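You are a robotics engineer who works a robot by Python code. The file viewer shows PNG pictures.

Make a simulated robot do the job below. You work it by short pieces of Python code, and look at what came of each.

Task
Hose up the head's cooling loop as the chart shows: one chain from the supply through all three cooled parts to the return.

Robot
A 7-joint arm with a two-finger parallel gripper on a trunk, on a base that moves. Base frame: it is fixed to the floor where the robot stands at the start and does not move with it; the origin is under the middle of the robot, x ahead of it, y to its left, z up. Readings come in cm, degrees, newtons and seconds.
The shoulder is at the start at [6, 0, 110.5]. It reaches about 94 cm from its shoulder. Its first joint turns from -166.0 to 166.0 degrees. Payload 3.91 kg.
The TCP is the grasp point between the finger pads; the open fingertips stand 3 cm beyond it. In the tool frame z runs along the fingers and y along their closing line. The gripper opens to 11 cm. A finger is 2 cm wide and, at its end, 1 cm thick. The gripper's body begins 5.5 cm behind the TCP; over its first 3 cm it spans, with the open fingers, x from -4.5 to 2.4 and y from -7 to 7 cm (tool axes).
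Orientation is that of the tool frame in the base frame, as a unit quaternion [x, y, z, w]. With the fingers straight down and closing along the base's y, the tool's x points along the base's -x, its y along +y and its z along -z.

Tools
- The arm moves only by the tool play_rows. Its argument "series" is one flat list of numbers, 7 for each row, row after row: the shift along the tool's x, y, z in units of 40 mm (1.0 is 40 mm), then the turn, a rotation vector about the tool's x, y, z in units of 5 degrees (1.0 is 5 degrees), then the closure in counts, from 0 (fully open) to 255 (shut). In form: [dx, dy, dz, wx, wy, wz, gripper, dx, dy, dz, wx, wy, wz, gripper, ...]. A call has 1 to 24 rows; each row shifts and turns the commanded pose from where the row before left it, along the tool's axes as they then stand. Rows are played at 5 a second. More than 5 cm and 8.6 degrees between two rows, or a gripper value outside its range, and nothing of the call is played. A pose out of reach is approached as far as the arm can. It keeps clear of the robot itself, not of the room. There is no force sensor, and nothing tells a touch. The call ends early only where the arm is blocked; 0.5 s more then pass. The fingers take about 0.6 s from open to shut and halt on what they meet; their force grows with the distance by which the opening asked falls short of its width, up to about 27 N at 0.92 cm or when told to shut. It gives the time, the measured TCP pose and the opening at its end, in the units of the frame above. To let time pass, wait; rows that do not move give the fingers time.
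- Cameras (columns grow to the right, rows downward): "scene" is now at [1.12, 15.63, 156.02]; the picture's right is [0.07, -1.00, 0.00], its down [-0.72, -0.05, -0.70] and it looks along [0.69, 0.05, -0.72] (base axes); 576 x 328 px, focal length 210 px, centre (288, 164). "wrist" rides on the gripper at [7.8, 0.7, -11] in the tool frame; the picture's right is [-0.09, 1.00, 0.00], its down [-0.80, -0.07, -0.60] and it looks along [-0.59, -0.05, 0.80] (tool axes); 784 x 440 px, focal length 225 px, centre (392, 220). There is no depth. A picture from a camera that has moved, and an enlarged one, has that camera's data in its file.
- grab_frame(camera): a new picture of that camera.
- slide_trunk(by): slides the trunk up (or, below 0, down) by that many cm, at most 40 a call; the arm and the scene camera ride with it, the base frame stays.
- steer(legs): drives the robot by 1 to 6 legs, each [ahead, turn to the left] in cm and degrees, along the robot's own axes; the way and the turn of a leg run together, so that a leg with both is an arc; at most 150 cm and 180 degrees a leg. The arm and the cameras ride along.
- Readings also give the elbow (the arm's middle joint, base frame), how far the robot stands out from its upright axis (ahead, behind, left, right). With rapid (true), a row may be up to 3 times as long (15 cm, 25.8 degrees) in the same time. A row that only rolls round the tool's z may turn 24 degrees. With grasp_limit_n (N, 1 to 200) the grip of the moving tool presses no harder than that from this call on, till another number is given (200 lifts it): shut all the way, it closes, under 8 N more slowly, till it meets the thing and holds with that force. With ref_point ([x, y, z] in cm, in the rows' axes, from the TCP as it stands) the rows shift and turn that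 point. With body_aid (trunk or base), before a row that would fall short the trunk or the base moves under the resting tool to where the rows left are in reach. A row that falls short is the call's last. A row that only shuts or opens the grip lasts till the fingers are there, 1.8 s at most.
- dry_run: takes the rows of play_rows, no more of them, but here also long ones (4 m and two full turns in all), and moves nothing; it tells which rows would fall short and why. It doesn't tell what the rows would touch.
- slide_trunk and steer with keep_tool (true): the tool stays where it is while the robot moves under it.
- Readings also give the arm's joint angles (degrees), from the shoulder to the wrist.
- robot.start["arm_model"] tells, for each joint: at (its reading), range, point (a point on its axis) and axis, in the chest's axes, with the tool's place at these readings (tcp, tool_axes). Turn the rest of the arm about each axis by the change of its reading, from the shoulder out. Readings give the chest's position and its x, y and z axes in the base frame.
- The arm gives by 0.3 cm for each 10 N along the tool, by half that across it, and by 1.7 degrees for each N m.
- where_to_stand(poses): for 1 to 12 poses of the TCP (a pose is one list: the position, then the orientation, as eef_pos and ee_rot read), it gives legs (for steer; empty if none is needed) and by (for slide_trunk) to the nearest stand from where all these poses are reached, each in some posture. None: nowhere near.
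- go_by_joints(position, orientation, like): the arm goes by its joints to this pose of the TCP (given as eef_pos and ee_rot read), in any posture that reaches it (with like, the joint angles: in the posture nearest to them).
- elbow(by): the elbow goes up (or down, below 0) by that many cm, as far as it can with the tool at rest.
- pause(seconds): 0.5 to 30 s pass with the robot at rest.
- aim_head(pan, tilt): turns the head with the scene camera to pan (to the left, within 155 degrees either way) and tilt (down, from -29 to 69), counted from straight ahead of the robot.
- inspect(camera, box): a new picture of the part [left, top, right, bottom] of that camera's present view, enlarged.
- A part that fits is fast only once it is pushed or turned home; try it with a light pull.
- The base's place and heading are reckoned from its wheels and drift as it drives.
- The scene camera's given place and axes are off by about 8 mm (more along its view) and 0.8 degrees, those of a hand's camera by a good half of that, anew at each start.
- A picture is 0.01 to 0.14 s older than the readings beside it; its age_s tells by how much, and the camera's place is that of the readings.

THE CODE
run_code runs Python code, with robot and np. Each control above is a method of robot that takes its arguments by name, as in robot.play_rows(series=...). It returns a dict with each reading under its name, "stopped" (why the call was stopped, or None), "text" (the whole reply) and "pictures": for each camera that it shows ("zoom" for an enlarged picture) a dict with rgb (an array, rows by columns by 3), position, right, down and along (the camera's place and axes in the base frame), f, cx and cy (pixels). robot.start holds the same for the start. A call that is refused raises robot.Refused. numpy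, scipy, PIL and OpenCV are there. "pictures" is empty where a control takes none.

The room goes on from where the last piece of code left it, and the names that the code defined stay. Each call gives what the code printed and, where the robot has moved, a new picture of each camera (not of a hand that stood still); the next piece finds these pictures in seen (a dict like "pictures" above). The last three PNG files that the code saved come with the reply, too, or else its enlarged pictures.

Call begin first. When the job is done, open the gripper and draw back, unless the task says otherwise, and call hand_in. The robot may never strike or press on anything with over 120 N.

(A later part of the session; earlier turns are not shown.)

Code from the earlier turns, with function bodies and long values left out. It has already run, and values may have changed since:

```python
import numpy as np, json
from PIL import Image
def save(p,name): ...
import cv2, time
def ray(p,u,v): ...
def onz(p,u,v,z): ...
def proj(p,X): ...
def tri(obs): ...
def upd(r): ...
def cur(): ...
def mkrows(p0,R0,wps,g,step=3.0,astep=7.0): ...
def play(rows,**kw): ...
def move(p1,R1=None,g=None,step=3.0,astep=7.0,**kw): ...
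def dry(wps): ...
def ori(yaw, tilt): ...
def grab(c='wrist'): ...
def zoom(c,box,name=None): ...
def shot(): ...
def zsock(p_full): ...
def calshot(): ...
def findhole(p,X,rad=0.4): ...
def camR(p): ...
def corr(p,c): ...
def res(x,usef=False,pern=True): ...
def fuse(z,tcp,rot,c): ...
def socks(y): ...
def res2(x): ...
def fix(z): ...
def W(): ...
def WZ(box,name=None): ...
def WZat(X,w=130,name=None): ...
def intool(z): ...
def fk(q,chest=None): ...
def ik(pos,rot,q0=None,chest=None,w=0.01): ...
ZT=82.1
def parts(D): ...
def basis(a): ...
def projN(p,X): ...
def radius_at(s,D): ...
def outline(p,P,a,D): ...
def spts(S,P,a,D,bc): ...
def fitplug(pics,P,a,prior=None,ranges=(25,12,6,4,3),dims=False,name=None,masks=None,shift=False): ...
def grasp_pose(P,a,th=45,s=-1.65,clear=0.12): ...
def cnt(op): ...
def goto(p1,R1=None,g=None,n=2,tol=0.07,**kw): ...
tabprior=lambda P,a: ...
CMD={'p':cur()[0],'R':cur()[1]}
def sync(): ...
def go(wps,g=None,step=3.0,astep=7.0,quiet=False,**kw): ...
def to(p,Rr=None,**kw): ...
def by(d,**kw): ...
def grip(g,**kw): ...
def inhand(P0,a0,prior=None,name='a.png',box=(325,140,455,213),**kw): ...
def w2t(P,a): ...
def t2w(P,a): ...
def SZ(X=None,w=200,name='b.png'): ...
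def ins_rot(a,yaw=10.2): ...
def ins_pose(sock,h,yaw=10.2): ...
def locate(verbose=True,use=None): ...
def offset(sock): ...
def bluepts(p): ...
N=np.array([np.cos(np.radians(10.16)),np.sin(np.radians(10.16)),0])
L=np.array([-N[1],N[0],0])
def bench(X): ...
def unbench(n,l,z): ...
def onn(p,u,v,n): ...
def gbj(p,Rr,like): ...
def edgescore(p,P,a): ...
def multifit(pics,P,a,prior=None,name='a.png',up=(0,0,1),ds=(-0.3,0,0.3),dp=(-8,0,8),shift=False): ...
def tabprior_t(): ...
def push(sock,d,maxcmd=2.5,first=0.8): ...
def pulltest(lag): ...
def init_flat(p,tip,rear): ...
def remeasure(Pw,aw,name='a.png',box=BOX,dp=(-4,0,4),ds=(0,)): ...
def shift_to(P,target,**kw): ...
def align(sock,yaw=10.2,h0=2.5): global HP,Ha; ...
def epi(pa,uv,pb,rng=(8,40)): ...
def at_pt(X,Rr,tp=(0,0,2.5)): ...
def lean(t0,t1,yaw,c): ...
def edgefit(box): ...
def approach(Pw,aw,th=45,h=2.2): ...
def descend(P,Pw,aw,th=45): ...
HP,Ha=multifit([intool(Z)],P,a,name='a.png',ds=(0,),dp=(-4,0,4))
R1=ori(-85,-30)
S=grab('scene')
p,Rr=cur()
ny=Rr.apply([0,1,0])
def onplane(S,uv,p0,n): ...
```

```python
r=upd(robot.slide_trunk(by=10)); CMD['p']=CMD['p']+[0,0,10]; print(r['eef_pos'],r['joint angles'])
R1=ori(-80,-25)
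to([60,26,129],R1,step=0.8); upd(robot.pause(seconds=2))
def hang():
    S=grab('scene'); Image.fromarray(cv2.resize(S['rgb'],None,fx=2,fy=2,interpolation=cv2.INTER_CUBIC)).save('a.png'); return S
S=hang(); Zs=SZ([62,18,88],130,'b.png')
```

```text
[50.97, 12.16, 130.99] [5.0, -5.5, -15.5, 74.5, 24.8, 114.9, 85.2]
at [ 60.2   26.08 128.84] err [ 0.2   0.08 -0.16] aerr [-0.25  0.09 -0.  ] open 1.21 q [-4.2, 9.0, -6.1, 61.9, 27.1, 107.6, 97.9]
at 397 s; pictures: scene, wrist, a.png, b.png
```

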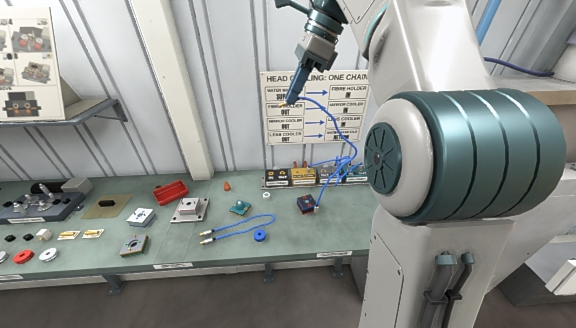

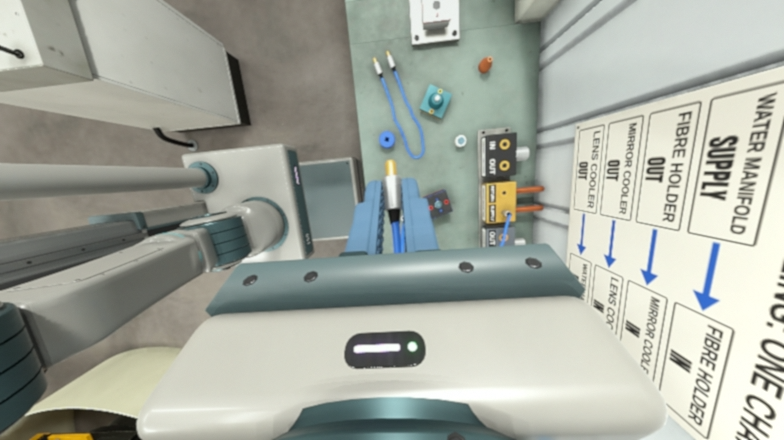

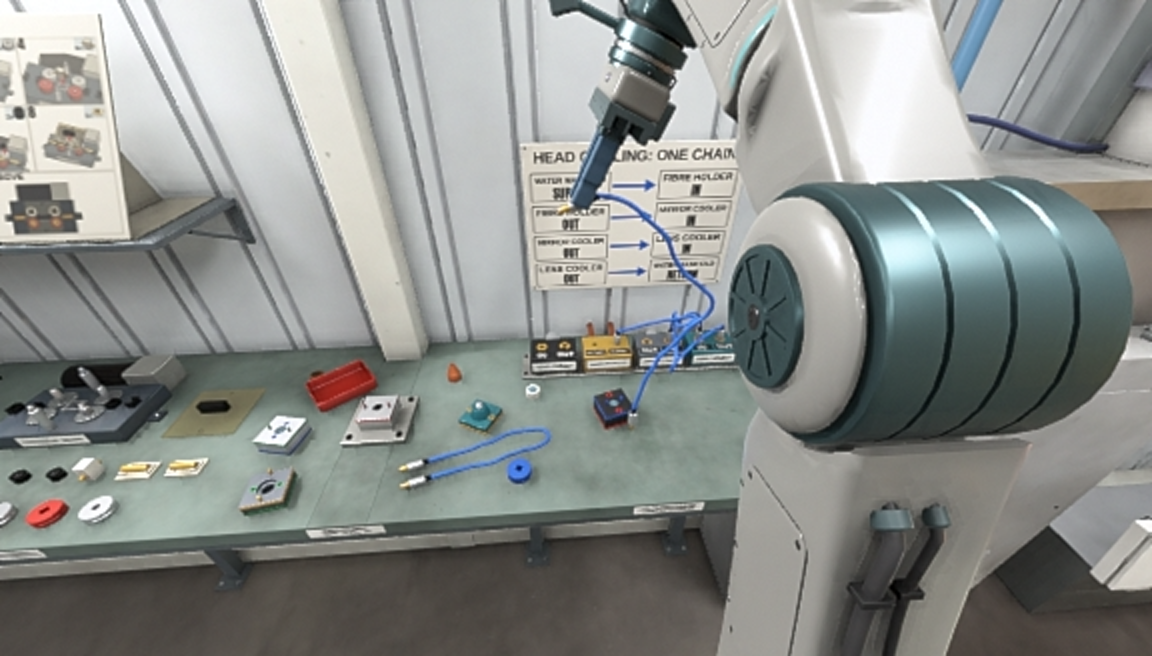

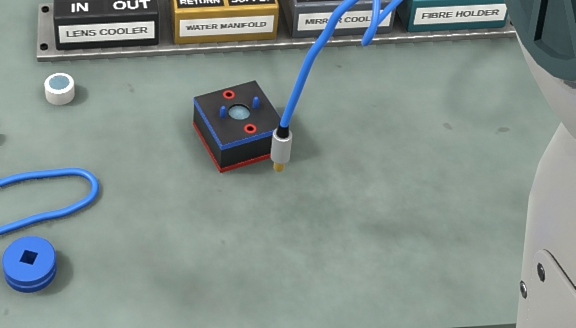

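```python
p,Rr=cur(); ny=Rr.apply([0,1,0]); print(onplane(Zs,(278,170),p,ny))
by(L*3+N*1.0,step=0.6)
by([0,0,-6.2],step=0.6)
SZ([62,18,86],130,'a.png')
by(-L*5+[0,0,-5],step=0.6)
SZ([62,18,86],130,'b.png')
by(-L*4+[0,0,-8],step=0.6)
SZ([62,12,90],190,'c.png')
```

```text
[61.36 19.   88.3 ]
at [ 60.77  29.28 128.97] err [ 0.31  0.15 -0.03] aerr [-0.25  0.09 -0.  ] open 1.21 q [-6.8, 11.1, -4.6, 59.0, 26.9, 106.6, 101.8]
at [ 60.63  29.2  122.83] err [0.17 0.07 0.03] aerr [-0.25  0.09 -0.  ] open 1.21 q [-7.2, 7.1, -4.5, 74.9, 25.5, 95.8, 96.8]
at [ 61.53  24.26 117.79] err [ 0.19  0.05 -0.01] aerr [-0.17  0.05 -0.18] open 1.21 q [-3.1, 5.7, -7.3, 84.9, 25.5, 90.9, 87.0]
at [ 62.32  20.32 109.87] err [0.28 0.05 0.07] aerr [-0.17  0.05 -0.18] open 1.21 q [0.2, 6.6, -9.5, 96.9, 25.9, 81.7, 76.3]
at 410 s; pictures: scene, wrist, a.png, b.png, c.png
```

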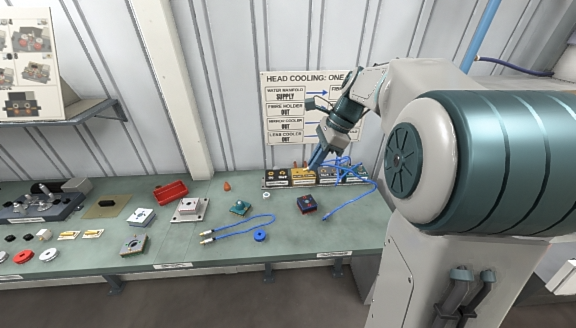

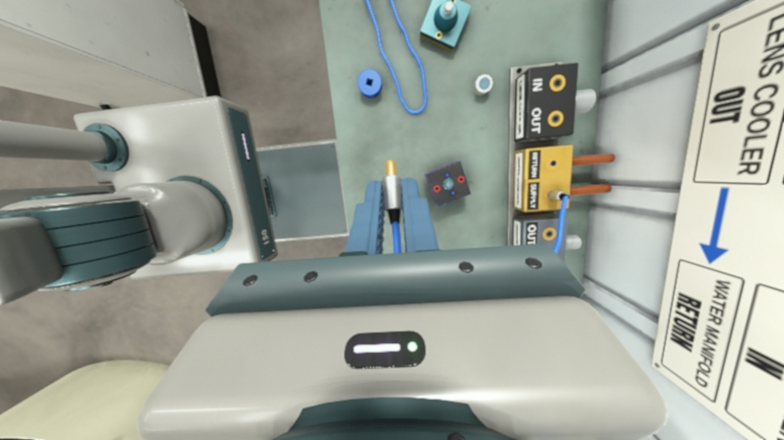

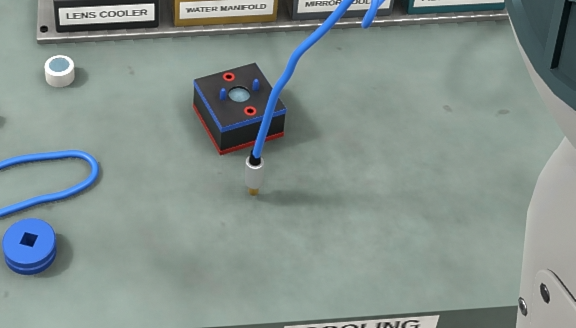

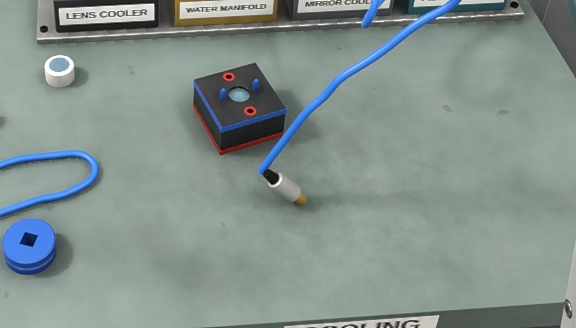

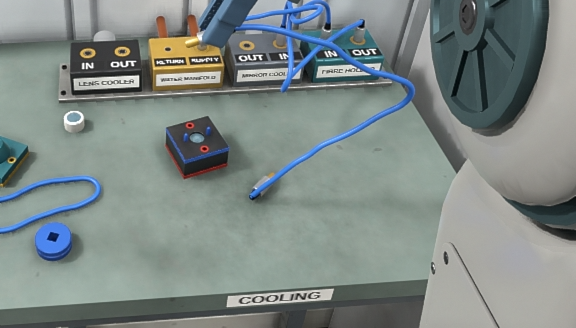

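```python
to([61.5,16,101],ori(-80,-32),step=0.6,astep=2)
SZ([62,10,88],190,'a.png')
to([60.5,14,94],ori(-80,-38),step=0.6,astep=2)
SZ([62,10,88],190,'b.png')
```

```text
at [ 61.58  15.94 100.98] err [ 0.08 -0.06 -0.02] aerr [-0.29 -0.09 -0.06] open 1.21 q [6.5, 10.5, -12.3, 108.8, 33.5, 74.6, 58.9]
at [60.73 13.85 94.04] err [ 0.23 -0.15  0.04] aerr [-0.41 -0.03 -0.05] open 1.21 q [11.5, 16.8, -12.9, 115.4, 40.3, 71.0, 45.0]
at 418 s; pictures: scene, wrist, a.png, b.png
```

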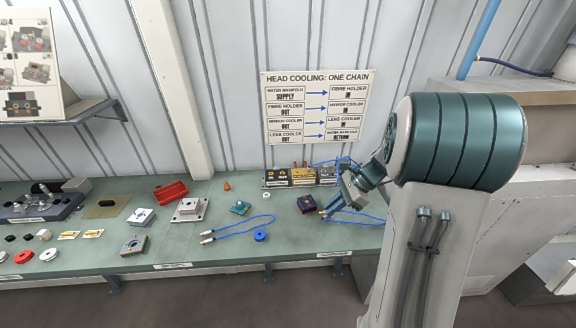

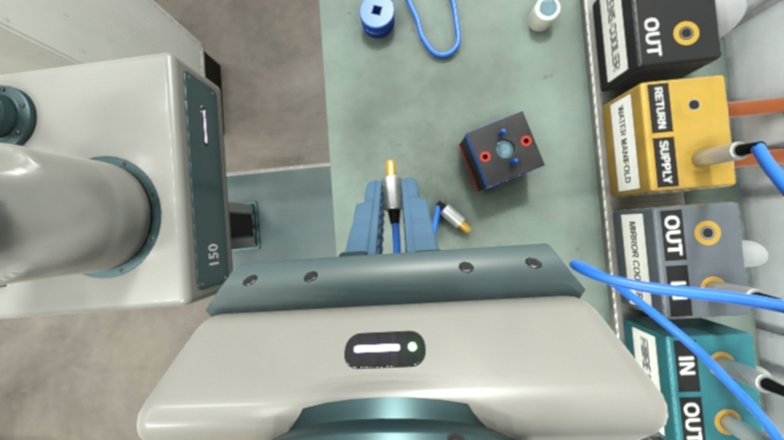

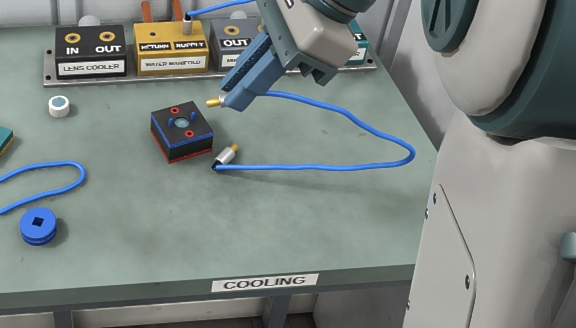

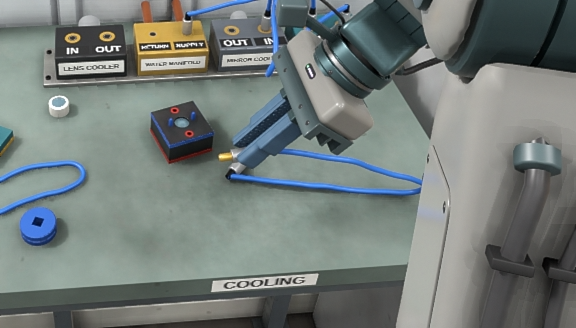

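```python
to([58.8,8,88],ori(-80,-44),step=0.5,astep=2)
SZ([62,8,86],170,'a.png')
```

```text
at [59.03  7.9  88.13] err [ 0.23 -0.1   0.13] aerr [-0.51 -0.14  0.2 ] open 1.21 q [20.6, 25.5, -14.5, 117.5, 43.2, 72.9, 29.1]
at 422 s; pictures: scene, wrist, a.png
```

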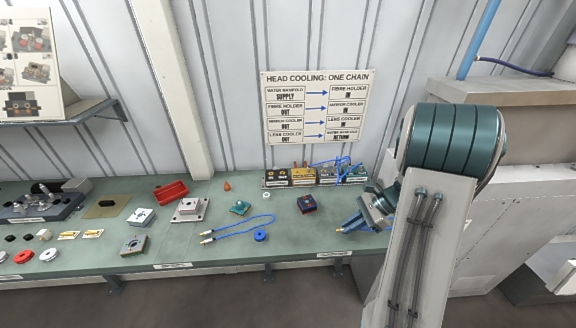

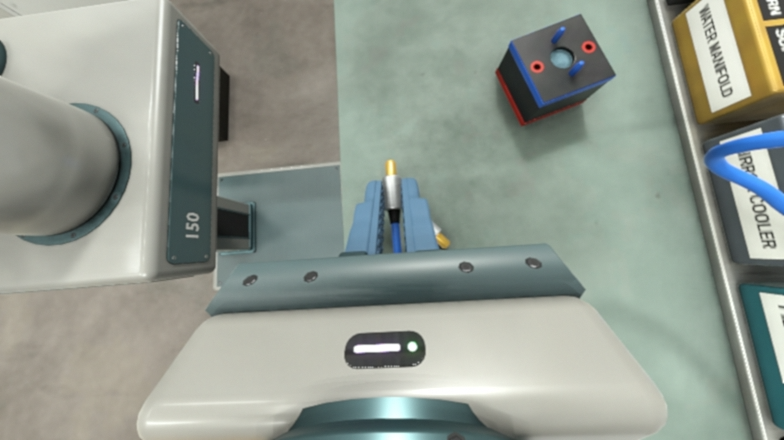

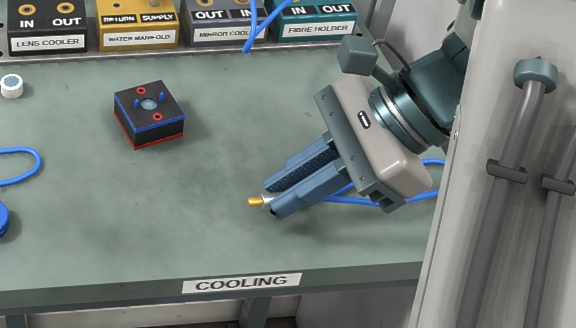

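```python
to([65,9,89],step=0.6)
WZ([300,130,540,265],'a.png')
to([63,10,87],step=0.5)
WZ([300,130,540,265],'b.png'); SZ([62,8,86],170,'c.png')
```

```text
at [65.2   9.01 89.12] err [0.2  0.01 0.12] aerr [-0.51 -0.14  0.2 ] open 1.21 q [18.8, 30.4, -13.0, 106.1, 44.4, 76.3, 35.6]
at [63.18  9.88 87.1 ] err [ 0.18 -0.12  0.1 ] aerr [-0.5  -0.23 -0.01] open 1.21 q [18.5, 29.9, -12.5, 111.4, 45.6, 72.5, 32.6]
at 426 s; pictures: scene, wrist, a.png, b.png, c.png
```

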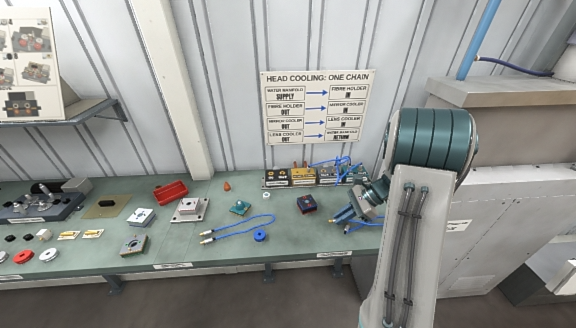

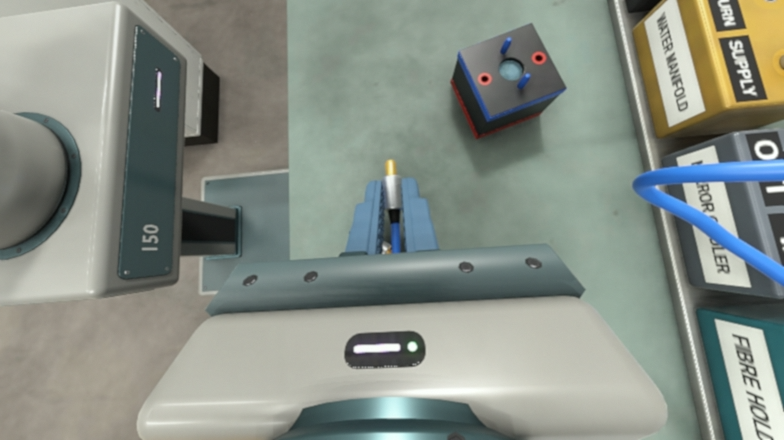

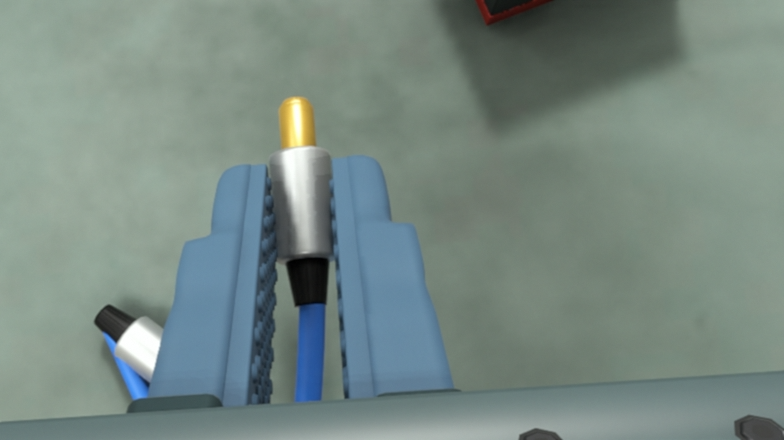

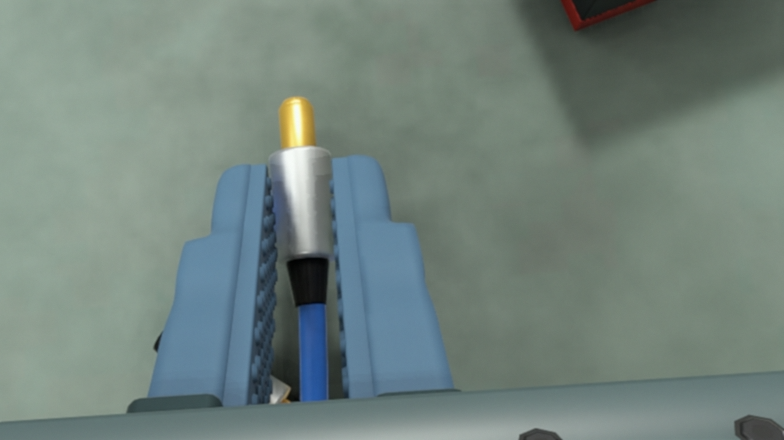

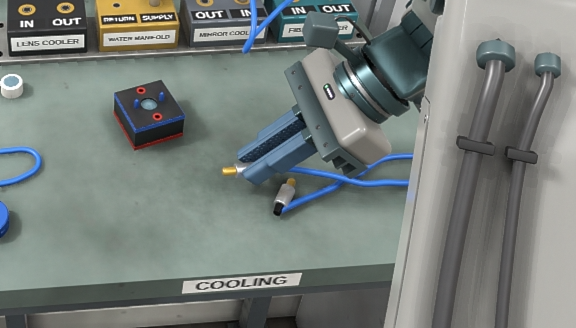

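```python
R1=ori(-80,-25)
to([61,14,96],ori(-80,-36),step=0.8,astep=2)
SZ([62,10,88],190,'a.png')
to([61,24,118],R1,step=1.0,astep=2)
to([60.0,35,125.5],R1,step=0.8); upd(robot.pause(seconds=2))
Zs=SZ([62,22,86],130,'b.png')
```

```text
at [60.92 13.96 96.01] err [-0.08 -0.04  0.01] aerr [-0.51 -0.35  0.14] open 1.22 q [10.2, 14.7, -13.1, 113.7, 37.9, 71.8, 48.8]
at [ 61.04  24.13 117.98] err [ 0.04  0.13 -0.02] aerr [-0.4  -0.22 -0.16] open 1.22 q [-2.4, 4.9, -6.3, 85.4, 25.1, 90.8, 87.1]
at [ 60.11  35.08 125.46] err [ 0.11  0.08 -0.04] aerr [-0.33 -0.14 -0.14] open 1.22 q [-11.3, 10.4, -0.2, 66.0, 24.2, 97.2, 106.5]
at 442 s; pictures: scene, wrist, a.png, b.png
```

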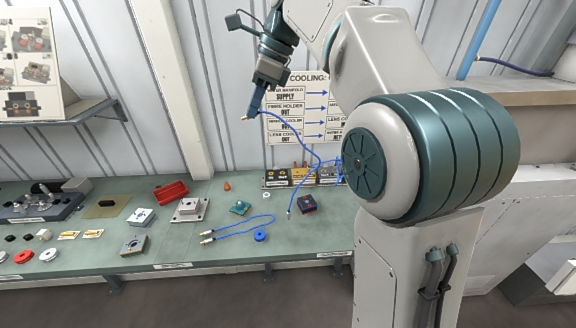

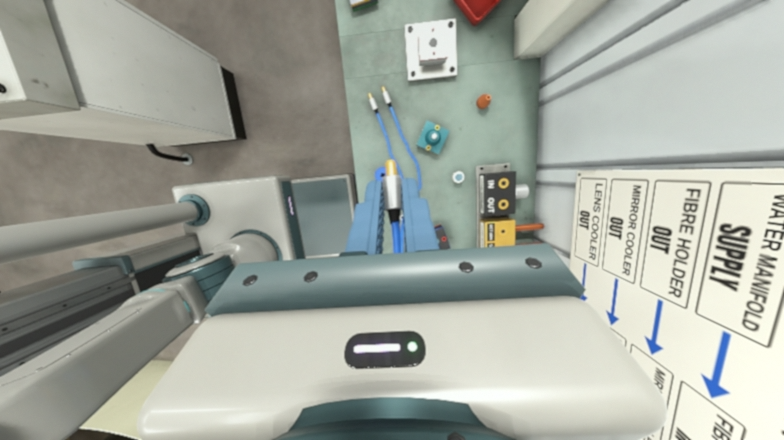

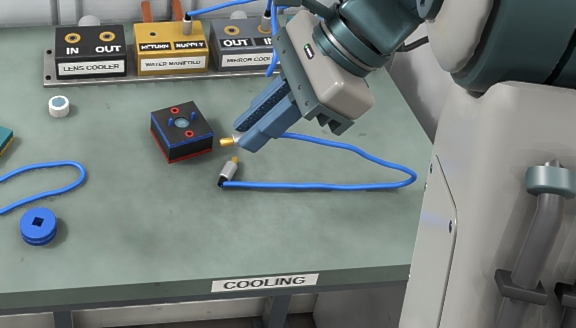

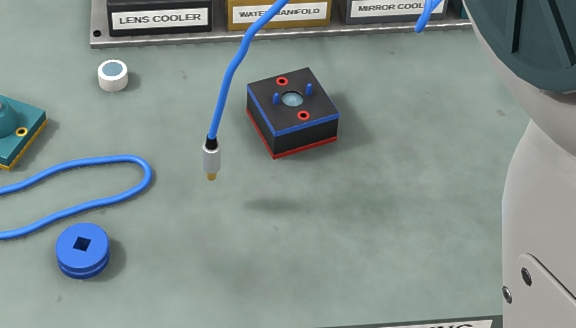

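```python
by([0,0,-2.6],step=0.5)
by(-L*4+[0,0,-1.3],step=0.5)
SZ([62,20,86],130,'a.png')
by(-L*4+[0,0,-1.7],step=0.5)
SZ([62,20,86],130,'b.png')
```

```text
at [ 60.    35.11 122.83] err [ 0.    0.11 -0.07] aerr [-0.4  -0.22 -0.16] open 1.22 q [-11.3, 9.2, -0.2, 72.0, 24.1, 92.9, 104.6]
at [ 60.67  31.21 121.77] err [-0.04  0.15  0.17] aerr [-0.22 -0.23 -0.07] open 1.22 q [-7.8, 7.5, -2.2, 76.1, 24.8, 92.9, 98.6]
at [ 61.51  27.18 120.05] err [0.1  0.05 0.15] aerr [-0.4  -0.22 -0.16] open 1.22 q [-4.5, 6.6, -4.4, 80.0, 25.2, 92.5, 92.4]
at 449 s; pictures: scene, wrist, a.png, b.png
```

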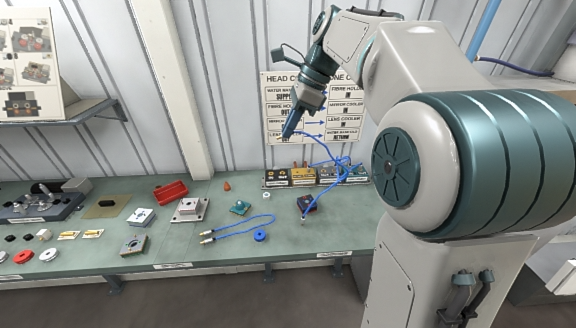

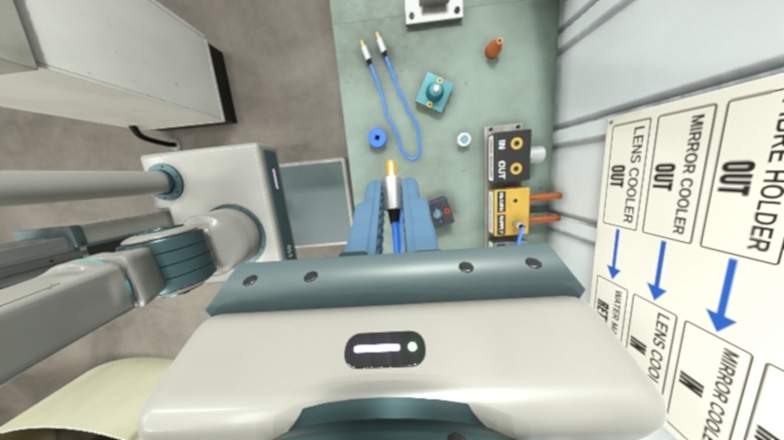

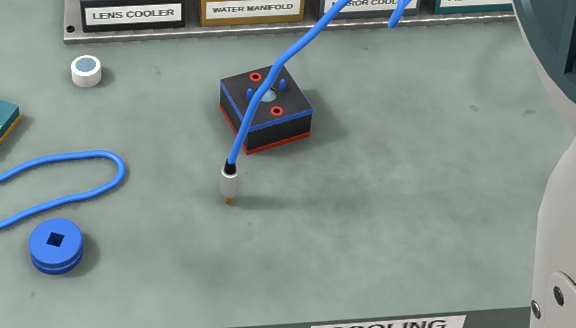

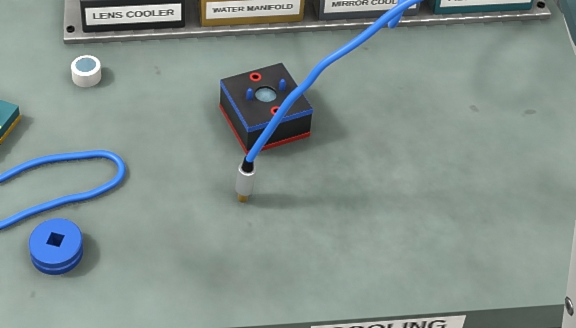

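```python
by(-L*4+[0,0,-1.5],step=0.5)
SZ([62,20,86],130,'a.png')
by(-L*3.5+[0,0,-2],step=0.5)
SZ([62,20,86],130,'b.png')
```

```text
at [ 61.99  23.37 118.53] err [-0.13  0.18  0.13] aerr [-0.4  -0.22 -0.16] open 1.22 q [-1.1, 6.4, -6.7, 82.6, 25.3, 92.6, 86.3]
at [ 62.7   19.76 116.47] err [-0.03  0.02  0.07] aerr [-0.4  -0.22 -0.16] open 1.22 q [1.8, 6.7, -8.6, 85.6, 25.3, 91.7, 80.4]
at 456 s; pictures: scene, wrist, a.png, b.png
```

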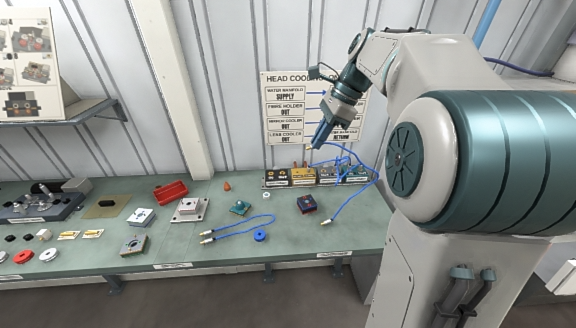

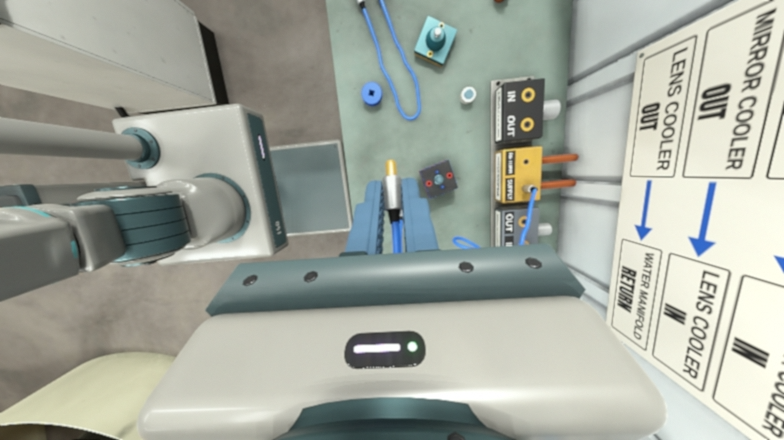

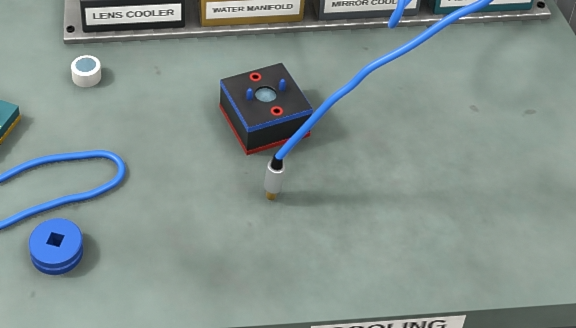

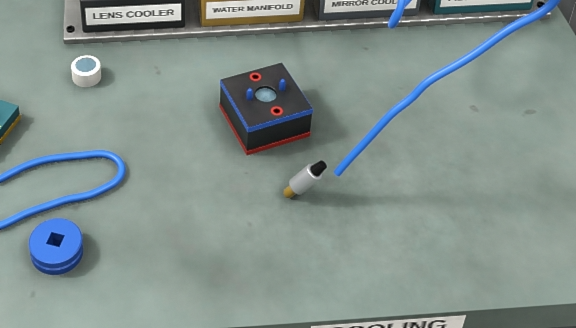

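```python
upd(robot.pause(seconds=1)); SZ([62,14,84],96,'b.png')
```

```text
at 461 s; pictures: scene, wrist, b.png
```

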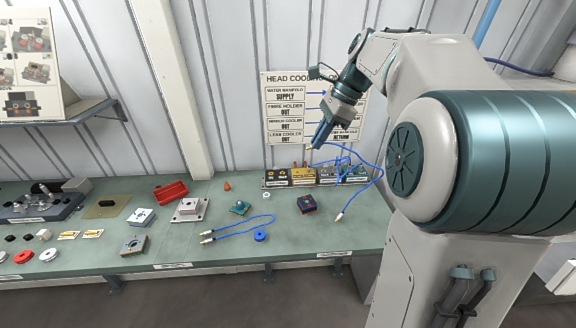

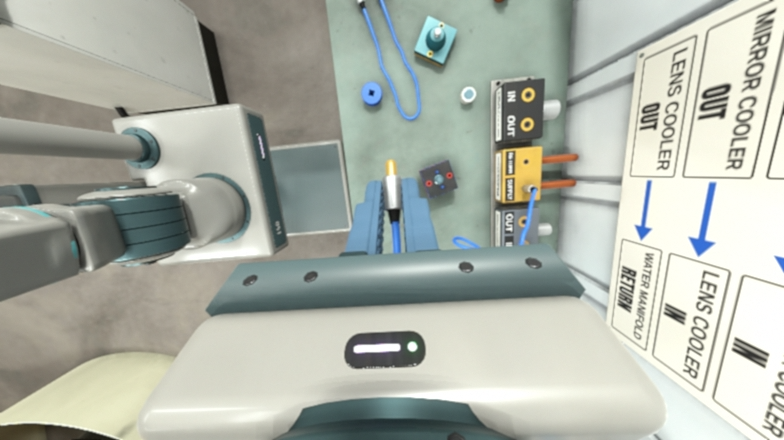

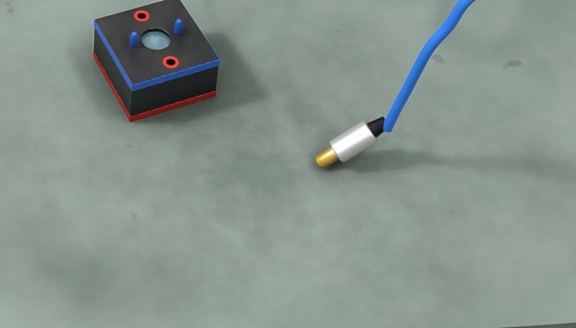

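```python
to([62.8,17.5,111],ori(-80,-27),step=0.5,astep=2); upd(robot.pause(seconds=0.5))
SZ([62,8,86],170,'a.png')
to([62.8,14.5,104],ori(-80,-31),step=0.5,astep=2); upd(robot.pause(seconds=0.5))
SZ([62,8,86],170,'b.png')
```

```text
at [ 62.7   17.64 111.24] err [-0.1   0.14  0.24] aerr [-0.63 -0.36 -0.06] open 1.21 q [4.2, 7.2, -10.0, 94.3, 27.0, 85.6, 72.9]
at [ 62.83  14.45 104.23] err [ 0.03 -0.05  0.23] aerr [-0.36 -0.31  0.11] open 1.21 q [8.4, 10.5, -11.9, 102.9, 31.5, 79.6, 61.0]
at 472 s; pictures: scene, wrist, a.png, b.png
```

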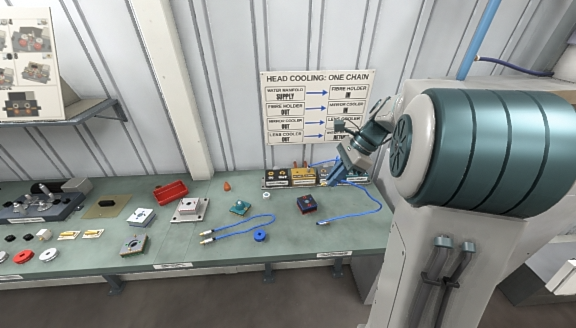

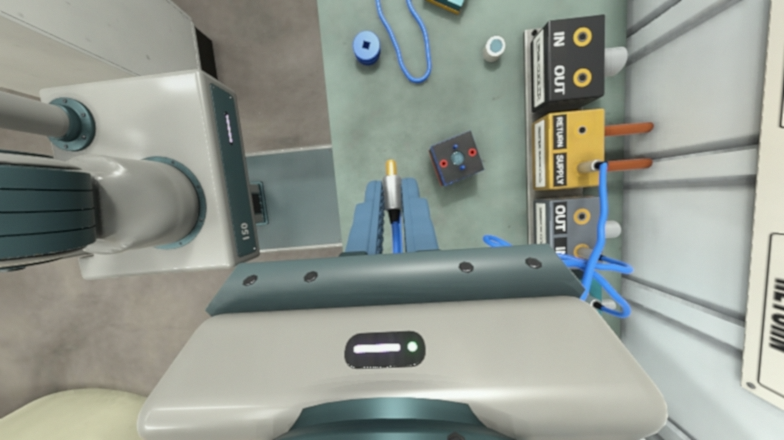

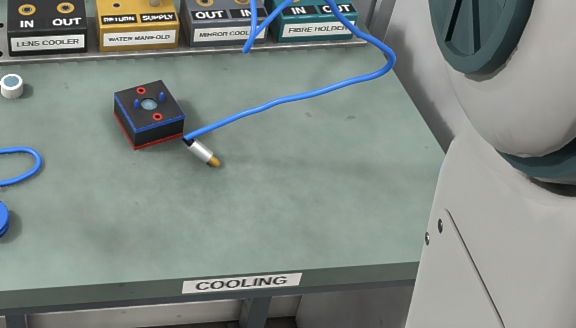

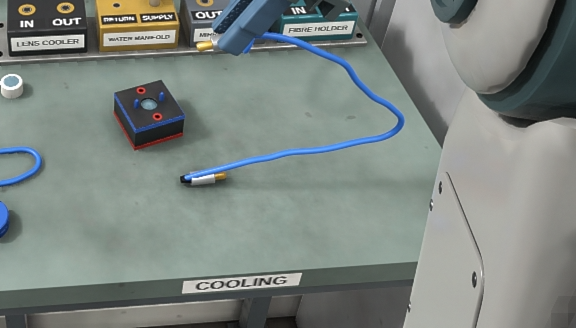

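```python
to([62.5,14.5,96],ori(-80,-38),step=0.5,astep=2); upd(robot.pause(seconds=0.5))
SZ([62,8,86],170,'a.png')
to([61.5,14.5,90.5],ori(-80,-44),step=0.5,astep=2); upd(robot.pause(seconds=0.5))
SZ([62,8,86],170,'b.png')
```

```text
at [62.6  14.42 96.34] err [ 0.1  -0.08  0.34] aerr [-0.45 -0.47 -0.02] open 1.21 q [11.8, 16.9, -11.4, 110.8, 39.6, 73.6, 48.6]
at [61.57 14.47 90.7 ] err [ 0.07 -0.03  0.2 ] aerr [-0.66 -0.42 -0.  ] open 1.21 q [15.0, 22.7, -10.2, 115.5, 45.8, 71.1, 38.6]
at 480 s; pictures: scene, wrist, a.png, b.png
```

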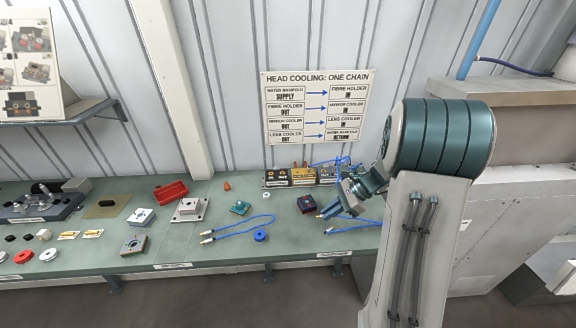

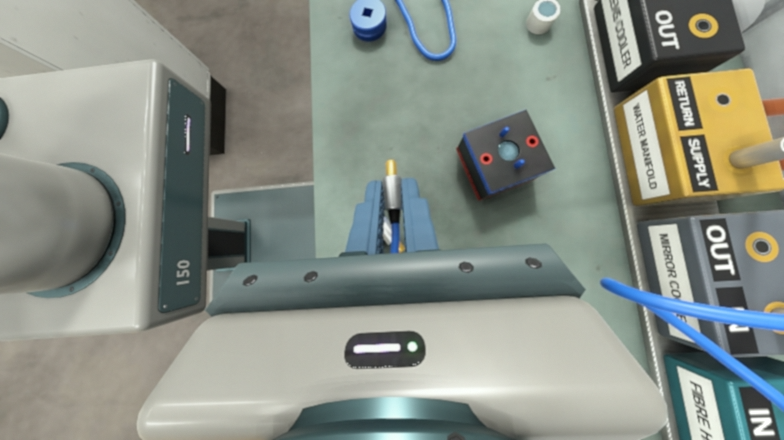

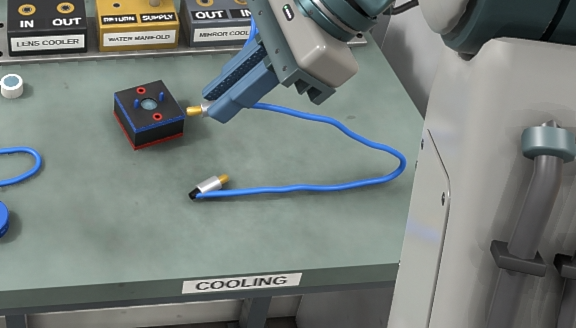

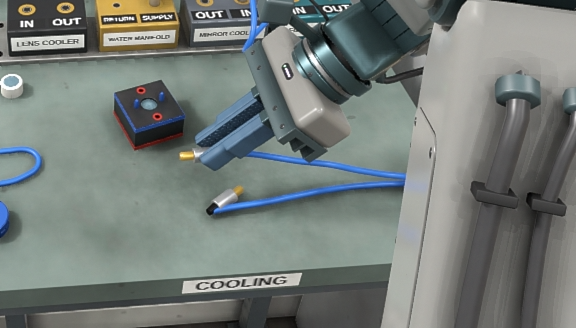

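```python
to([66,18,94],step=0.5); upd(robot.pause(seconds=0.5))
SZ([62,8,86],170,'a.png')
to([61,19,89],step=0.5); upd(robot.pause(seconds=0.5))
SZ([62,8,86],170,'b.png')
```

```text
at [66.06 17.87 94.29] err [ 0.06 -0.13  0.29] aerr [-0.32 -0.24  0.06] open 1.21 q [11.7, 24.1, -8.5, 106.2, 46.5, 74.3, 47.5]
at [60.98 18.89 89.21] err [-0.02 -0.11  0.21] aerr [-0.23 -0.37  0.18] open 1.21 q [11.6, 22.9, -7.6, 118.7, 49.6, 65.9, 39.2]
at 487 s; pictures: scene, wrist, a.png, b.png
```

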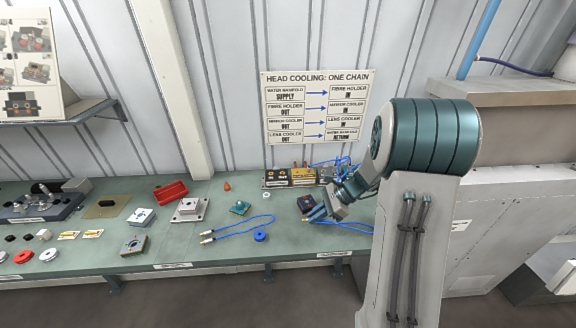

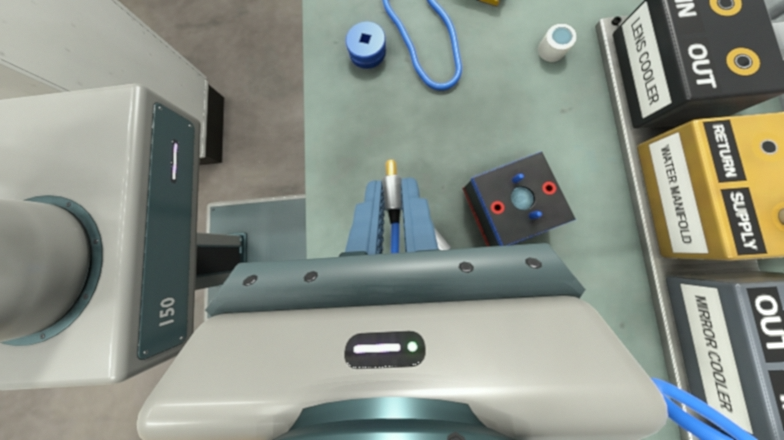

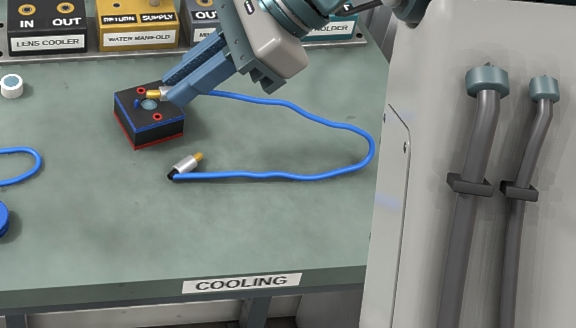

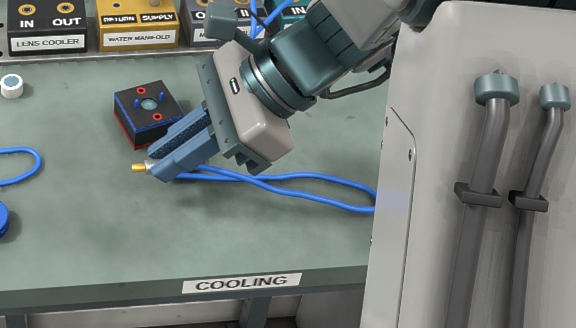

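```python
to([57.8,18.5,86.3],ori(-78,-45),step=0.5); upd(robot.pause(seconds=0.3))
WZ([300,130,540,265],'a.png')
p,Rr=cur(); zc=(p+Rr.apply(HP-1.2*Ha))[2]; print(zc)
by([0,0,ZT+0.76-zc],step=0.4)
grip(cnt(2.4)); upd(robot.pause(seconds=0.5))
by([0,0,5],step=1.0)
to([62,14,94],ori(-80,-25),step=1.5)
Wa=W(); Za=WZ([280,100,520,235],'b.png'); SZ([62,8,86],170,'c.png')
```

```text
at [57.78 18.4  86.63] err [-0.02 -0.1   0.33] aerr [-0.73  0.02  0.07] open 1.21 q [12.9, 23.7, -7.3, 124.2, 50.1, 63.8, 32.7]
Traceback (most recent call last):
  File "code121", line 2, in <module>
    to([57.8,18.5,86.3],ori(-78,-45),step=0.5); upd(robot.pause(seconds=0.3))
                                                    ~~~~~~~~~~~^^^^^^^^^^^^^
Refused: 0.3 is not a number from 0.5 to 30
at 490 s; pictures: scene, wrist
```

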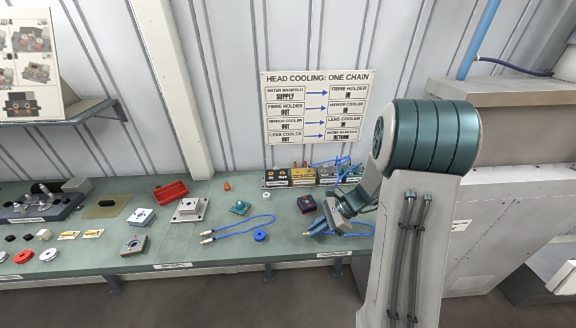

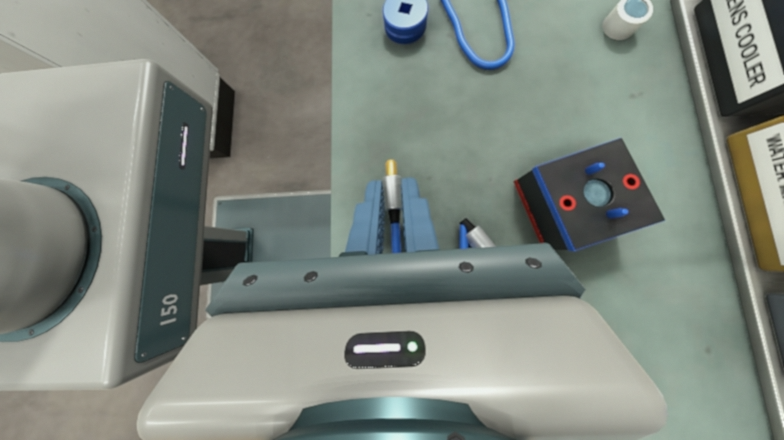

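```python
p,Rr=cur(); zc=(p+Rr.apply(HP-1.2*Ha))[2]; print(zc)
by([0,0,ZT+0.76-zc],step=0.4)
grip(cnt(2.4)); upd(robot.pause(seconds=0.5))
by([0,0,5],step=1.0)
to([60,12,94],ori(-80,-25),step=1.5,g=cnt(6))
Wa=W(); Za=WZ([280,80,520,215],'b.png'); SZ([62,8,86],170,'c.png')
```

```text
84.38401558476679
at [57.8  18.32 84.98] err [ 0.   -0.18  0.2 ] aerr [-0.73  0.02  0.07] open 1.21 q [13.3, 25.7, -7.1, 124.6, 51.1, 62.3, 30.5]
opening 2.44
at [57.76 18.24 90.13] err [-0.04 -0.26  0.35] aerr [-0.73  0.02  0.07] open 2.44 q [12.5, 19.4, -7.8, 123.2, 47.8, 67.1, 37.3]
at [60.04 11.95 94.37] err [ 0.04 -0.05  0.37] aerr [-0.41 -0.14  0.19] open 6.03 q [8.7, 12.1, -12.9, 116.7, 28.6, 63.9, 53.4]
at 495 s; pictures: scene, wrist, b.png, c.png
```

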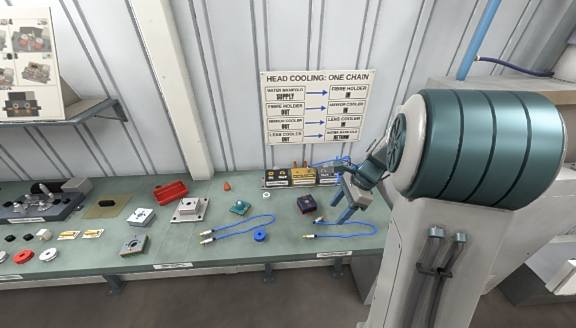

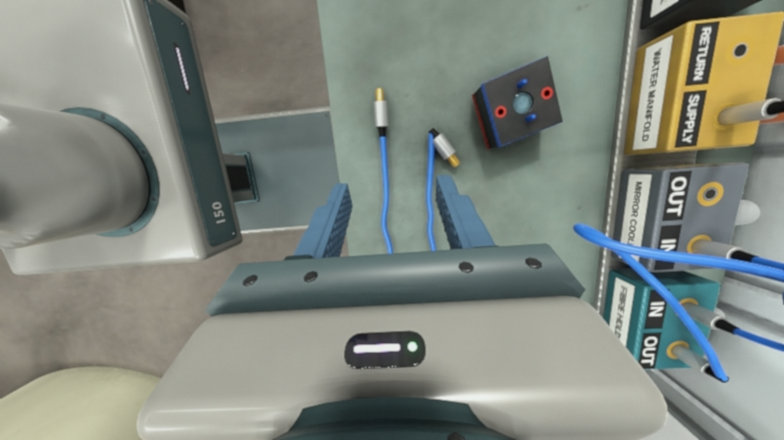

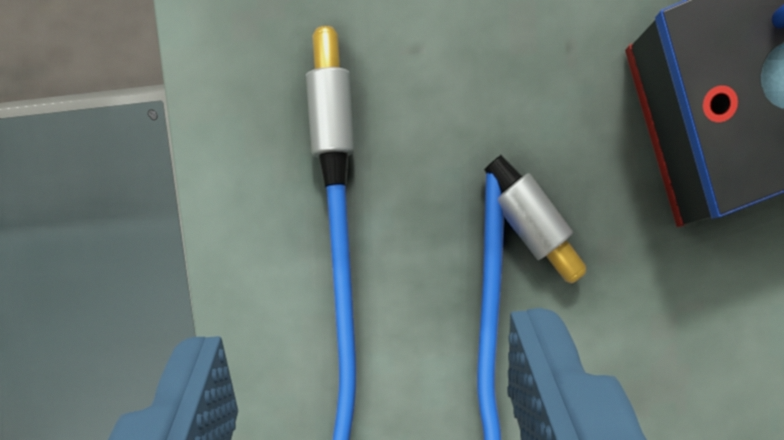

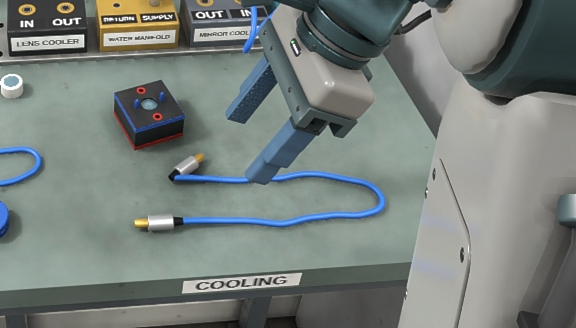

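```python
P,a,l=init_flat(Za,(577,275),(494,163)); PD2,aD2=multifit([Za],P,a,prior=tabprior,ds=(0,),dp=(0,),name='a.png'); print(l,PD2,aD2)
P,a,l=init_flat(Za,(324,28),(335,184)); PD1,aD1=P,a; print(l,PD1,aD1)
yw=np.degrees(np.arctan2(aD2[1],aD2[0])); print(yw)
R1=ori(yw,0); c=PD2+1.25*aD2
err=cur()[0]-CMD['p']; print(err)
to([c[0]-2,c[1]+1,91],R1,g=cnt(1.6),step=1.5,astep=5)
to(np.array([c[0],c[1],87])-err,R1,step=1.0)
WZ([325,130,455,203],'b.png')
```

```text
scores [np.float64(1.91)]
4.493622059787223 [65.31 16.79 82.78] [ 0.7  -0.71  0.03]
4.617232439042724 [57.4  21.42 82.82] [-0.16  0.99  0.  ]
-45.60292353755315
[ 0.04 -0.05  0.37]
at [64.17 16.74 91.23] err [-0.02 -0.16  0.23] aerr [-0.56 -0.14  0.06] open 1.6 q [-5.2, 16.4, -8.4, 112.9, 2.5, 50.8, 51.9]
at [66.17 15.96 86.97] err [0.02 0.01 0.34] aerr [-0.34 -0.23 -0.04] open 1.6 q [-3.2, 22.6, -8.3, 111.9, 3.9, 45.7, 49.2]
at 499 s; pictures: scene, wrist, a.png, b.png
```

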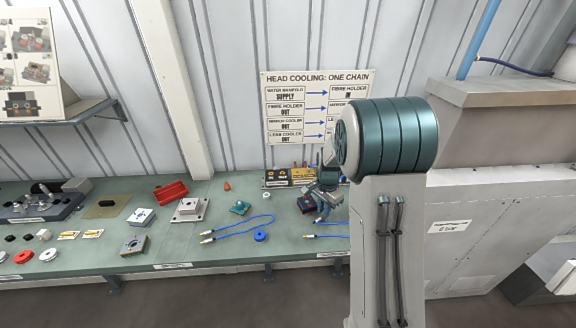

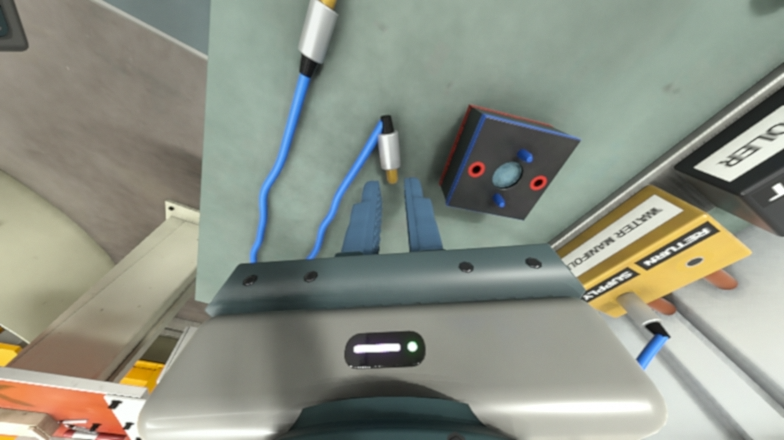

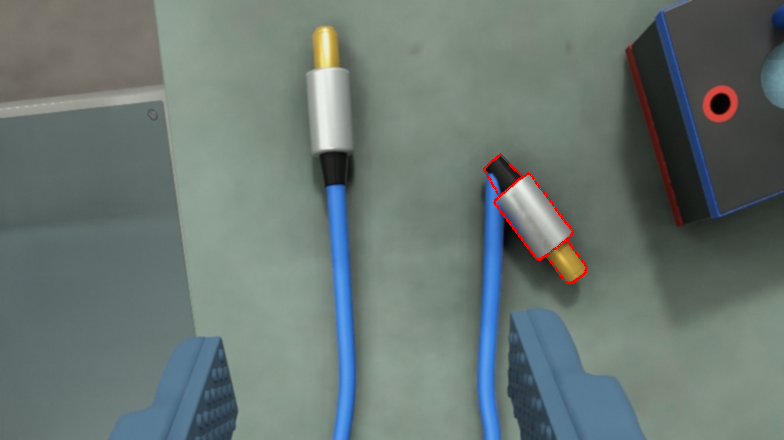

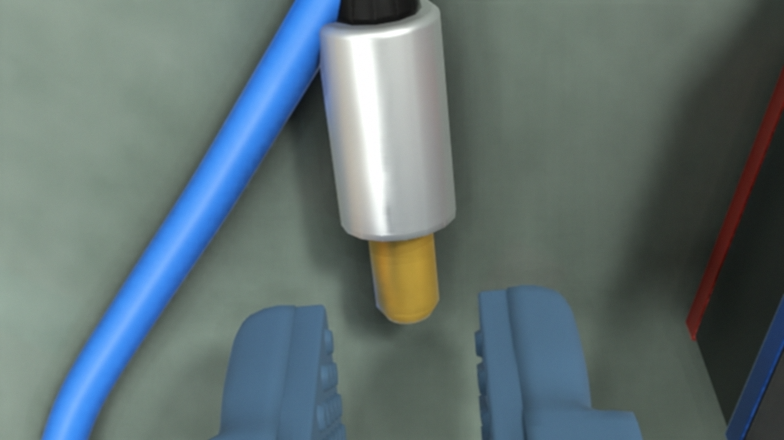

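```python
by([0,0,85.3-cur()[0][2]],step=0.5)
grip(255,grasp_limit_n=8)
by([0,0,1],step=0.5)
z0=CMD['p'][2]+4
wps=[]
for t_ in np.linspace(0,1,15):
    y_=yw+(95-yw)*t_; rel=np.array([62.9,19.2,0])*(1-t_)+np.array([63.3,15,0])*t_
    d_=np.array([np.cos(np.radians(y_)),np.sin(np.radians(y_)),0]); p=rel+4.65*d_; p[2]=z0; wps.append((p,ori(y_,0)))
print(dry(wps[::2]))
go(wps[:1],step=1.0); WZ([300,100,480,201],'a.png')
go(wps[1:],step=1.0,astep=5); WZ([300,100,480,201],'b.png'); SZ([62,8,86],170,'c.png')
```

```text
at [66.25 15.81 85.35] err [ 0.1  -0.14  0.39] aerr [-0.34 -0.23 -0.04] open 1.6 q [-3.1, 24.1, -8.2, 112.7, 4.3, 43.3, 49.0]
opening 0.73
at [66.22 15.65 86.24] err [ 0.07 -0.3   0.28] aerr [-0.34 -0.23 -0.04] open 0.73 q [-3.1, 23.2, -8.3, 112.2, 4.1, 44.6, 49.0]
every row is in reach
at [66.11 15.66 90.33] err [-0.04 -0.22  0.37] aerr [-0.28 -0.38  0.06] open 0.73 q [-3.6, 19.5, -8.8, 110.0, 3.3, 50.5, 49.7]
at [62.87 19.35 90.31] err [-0.02 -0.28  0.35] aerr [-0.48 -0.18  0.11] open 0.73 q [15.4, 17.0, 20.0, 115.0, -8.2, 49.2, -75.1]
at 512 s; pictures: scene, wrist, a.png, b.png, c.png
```

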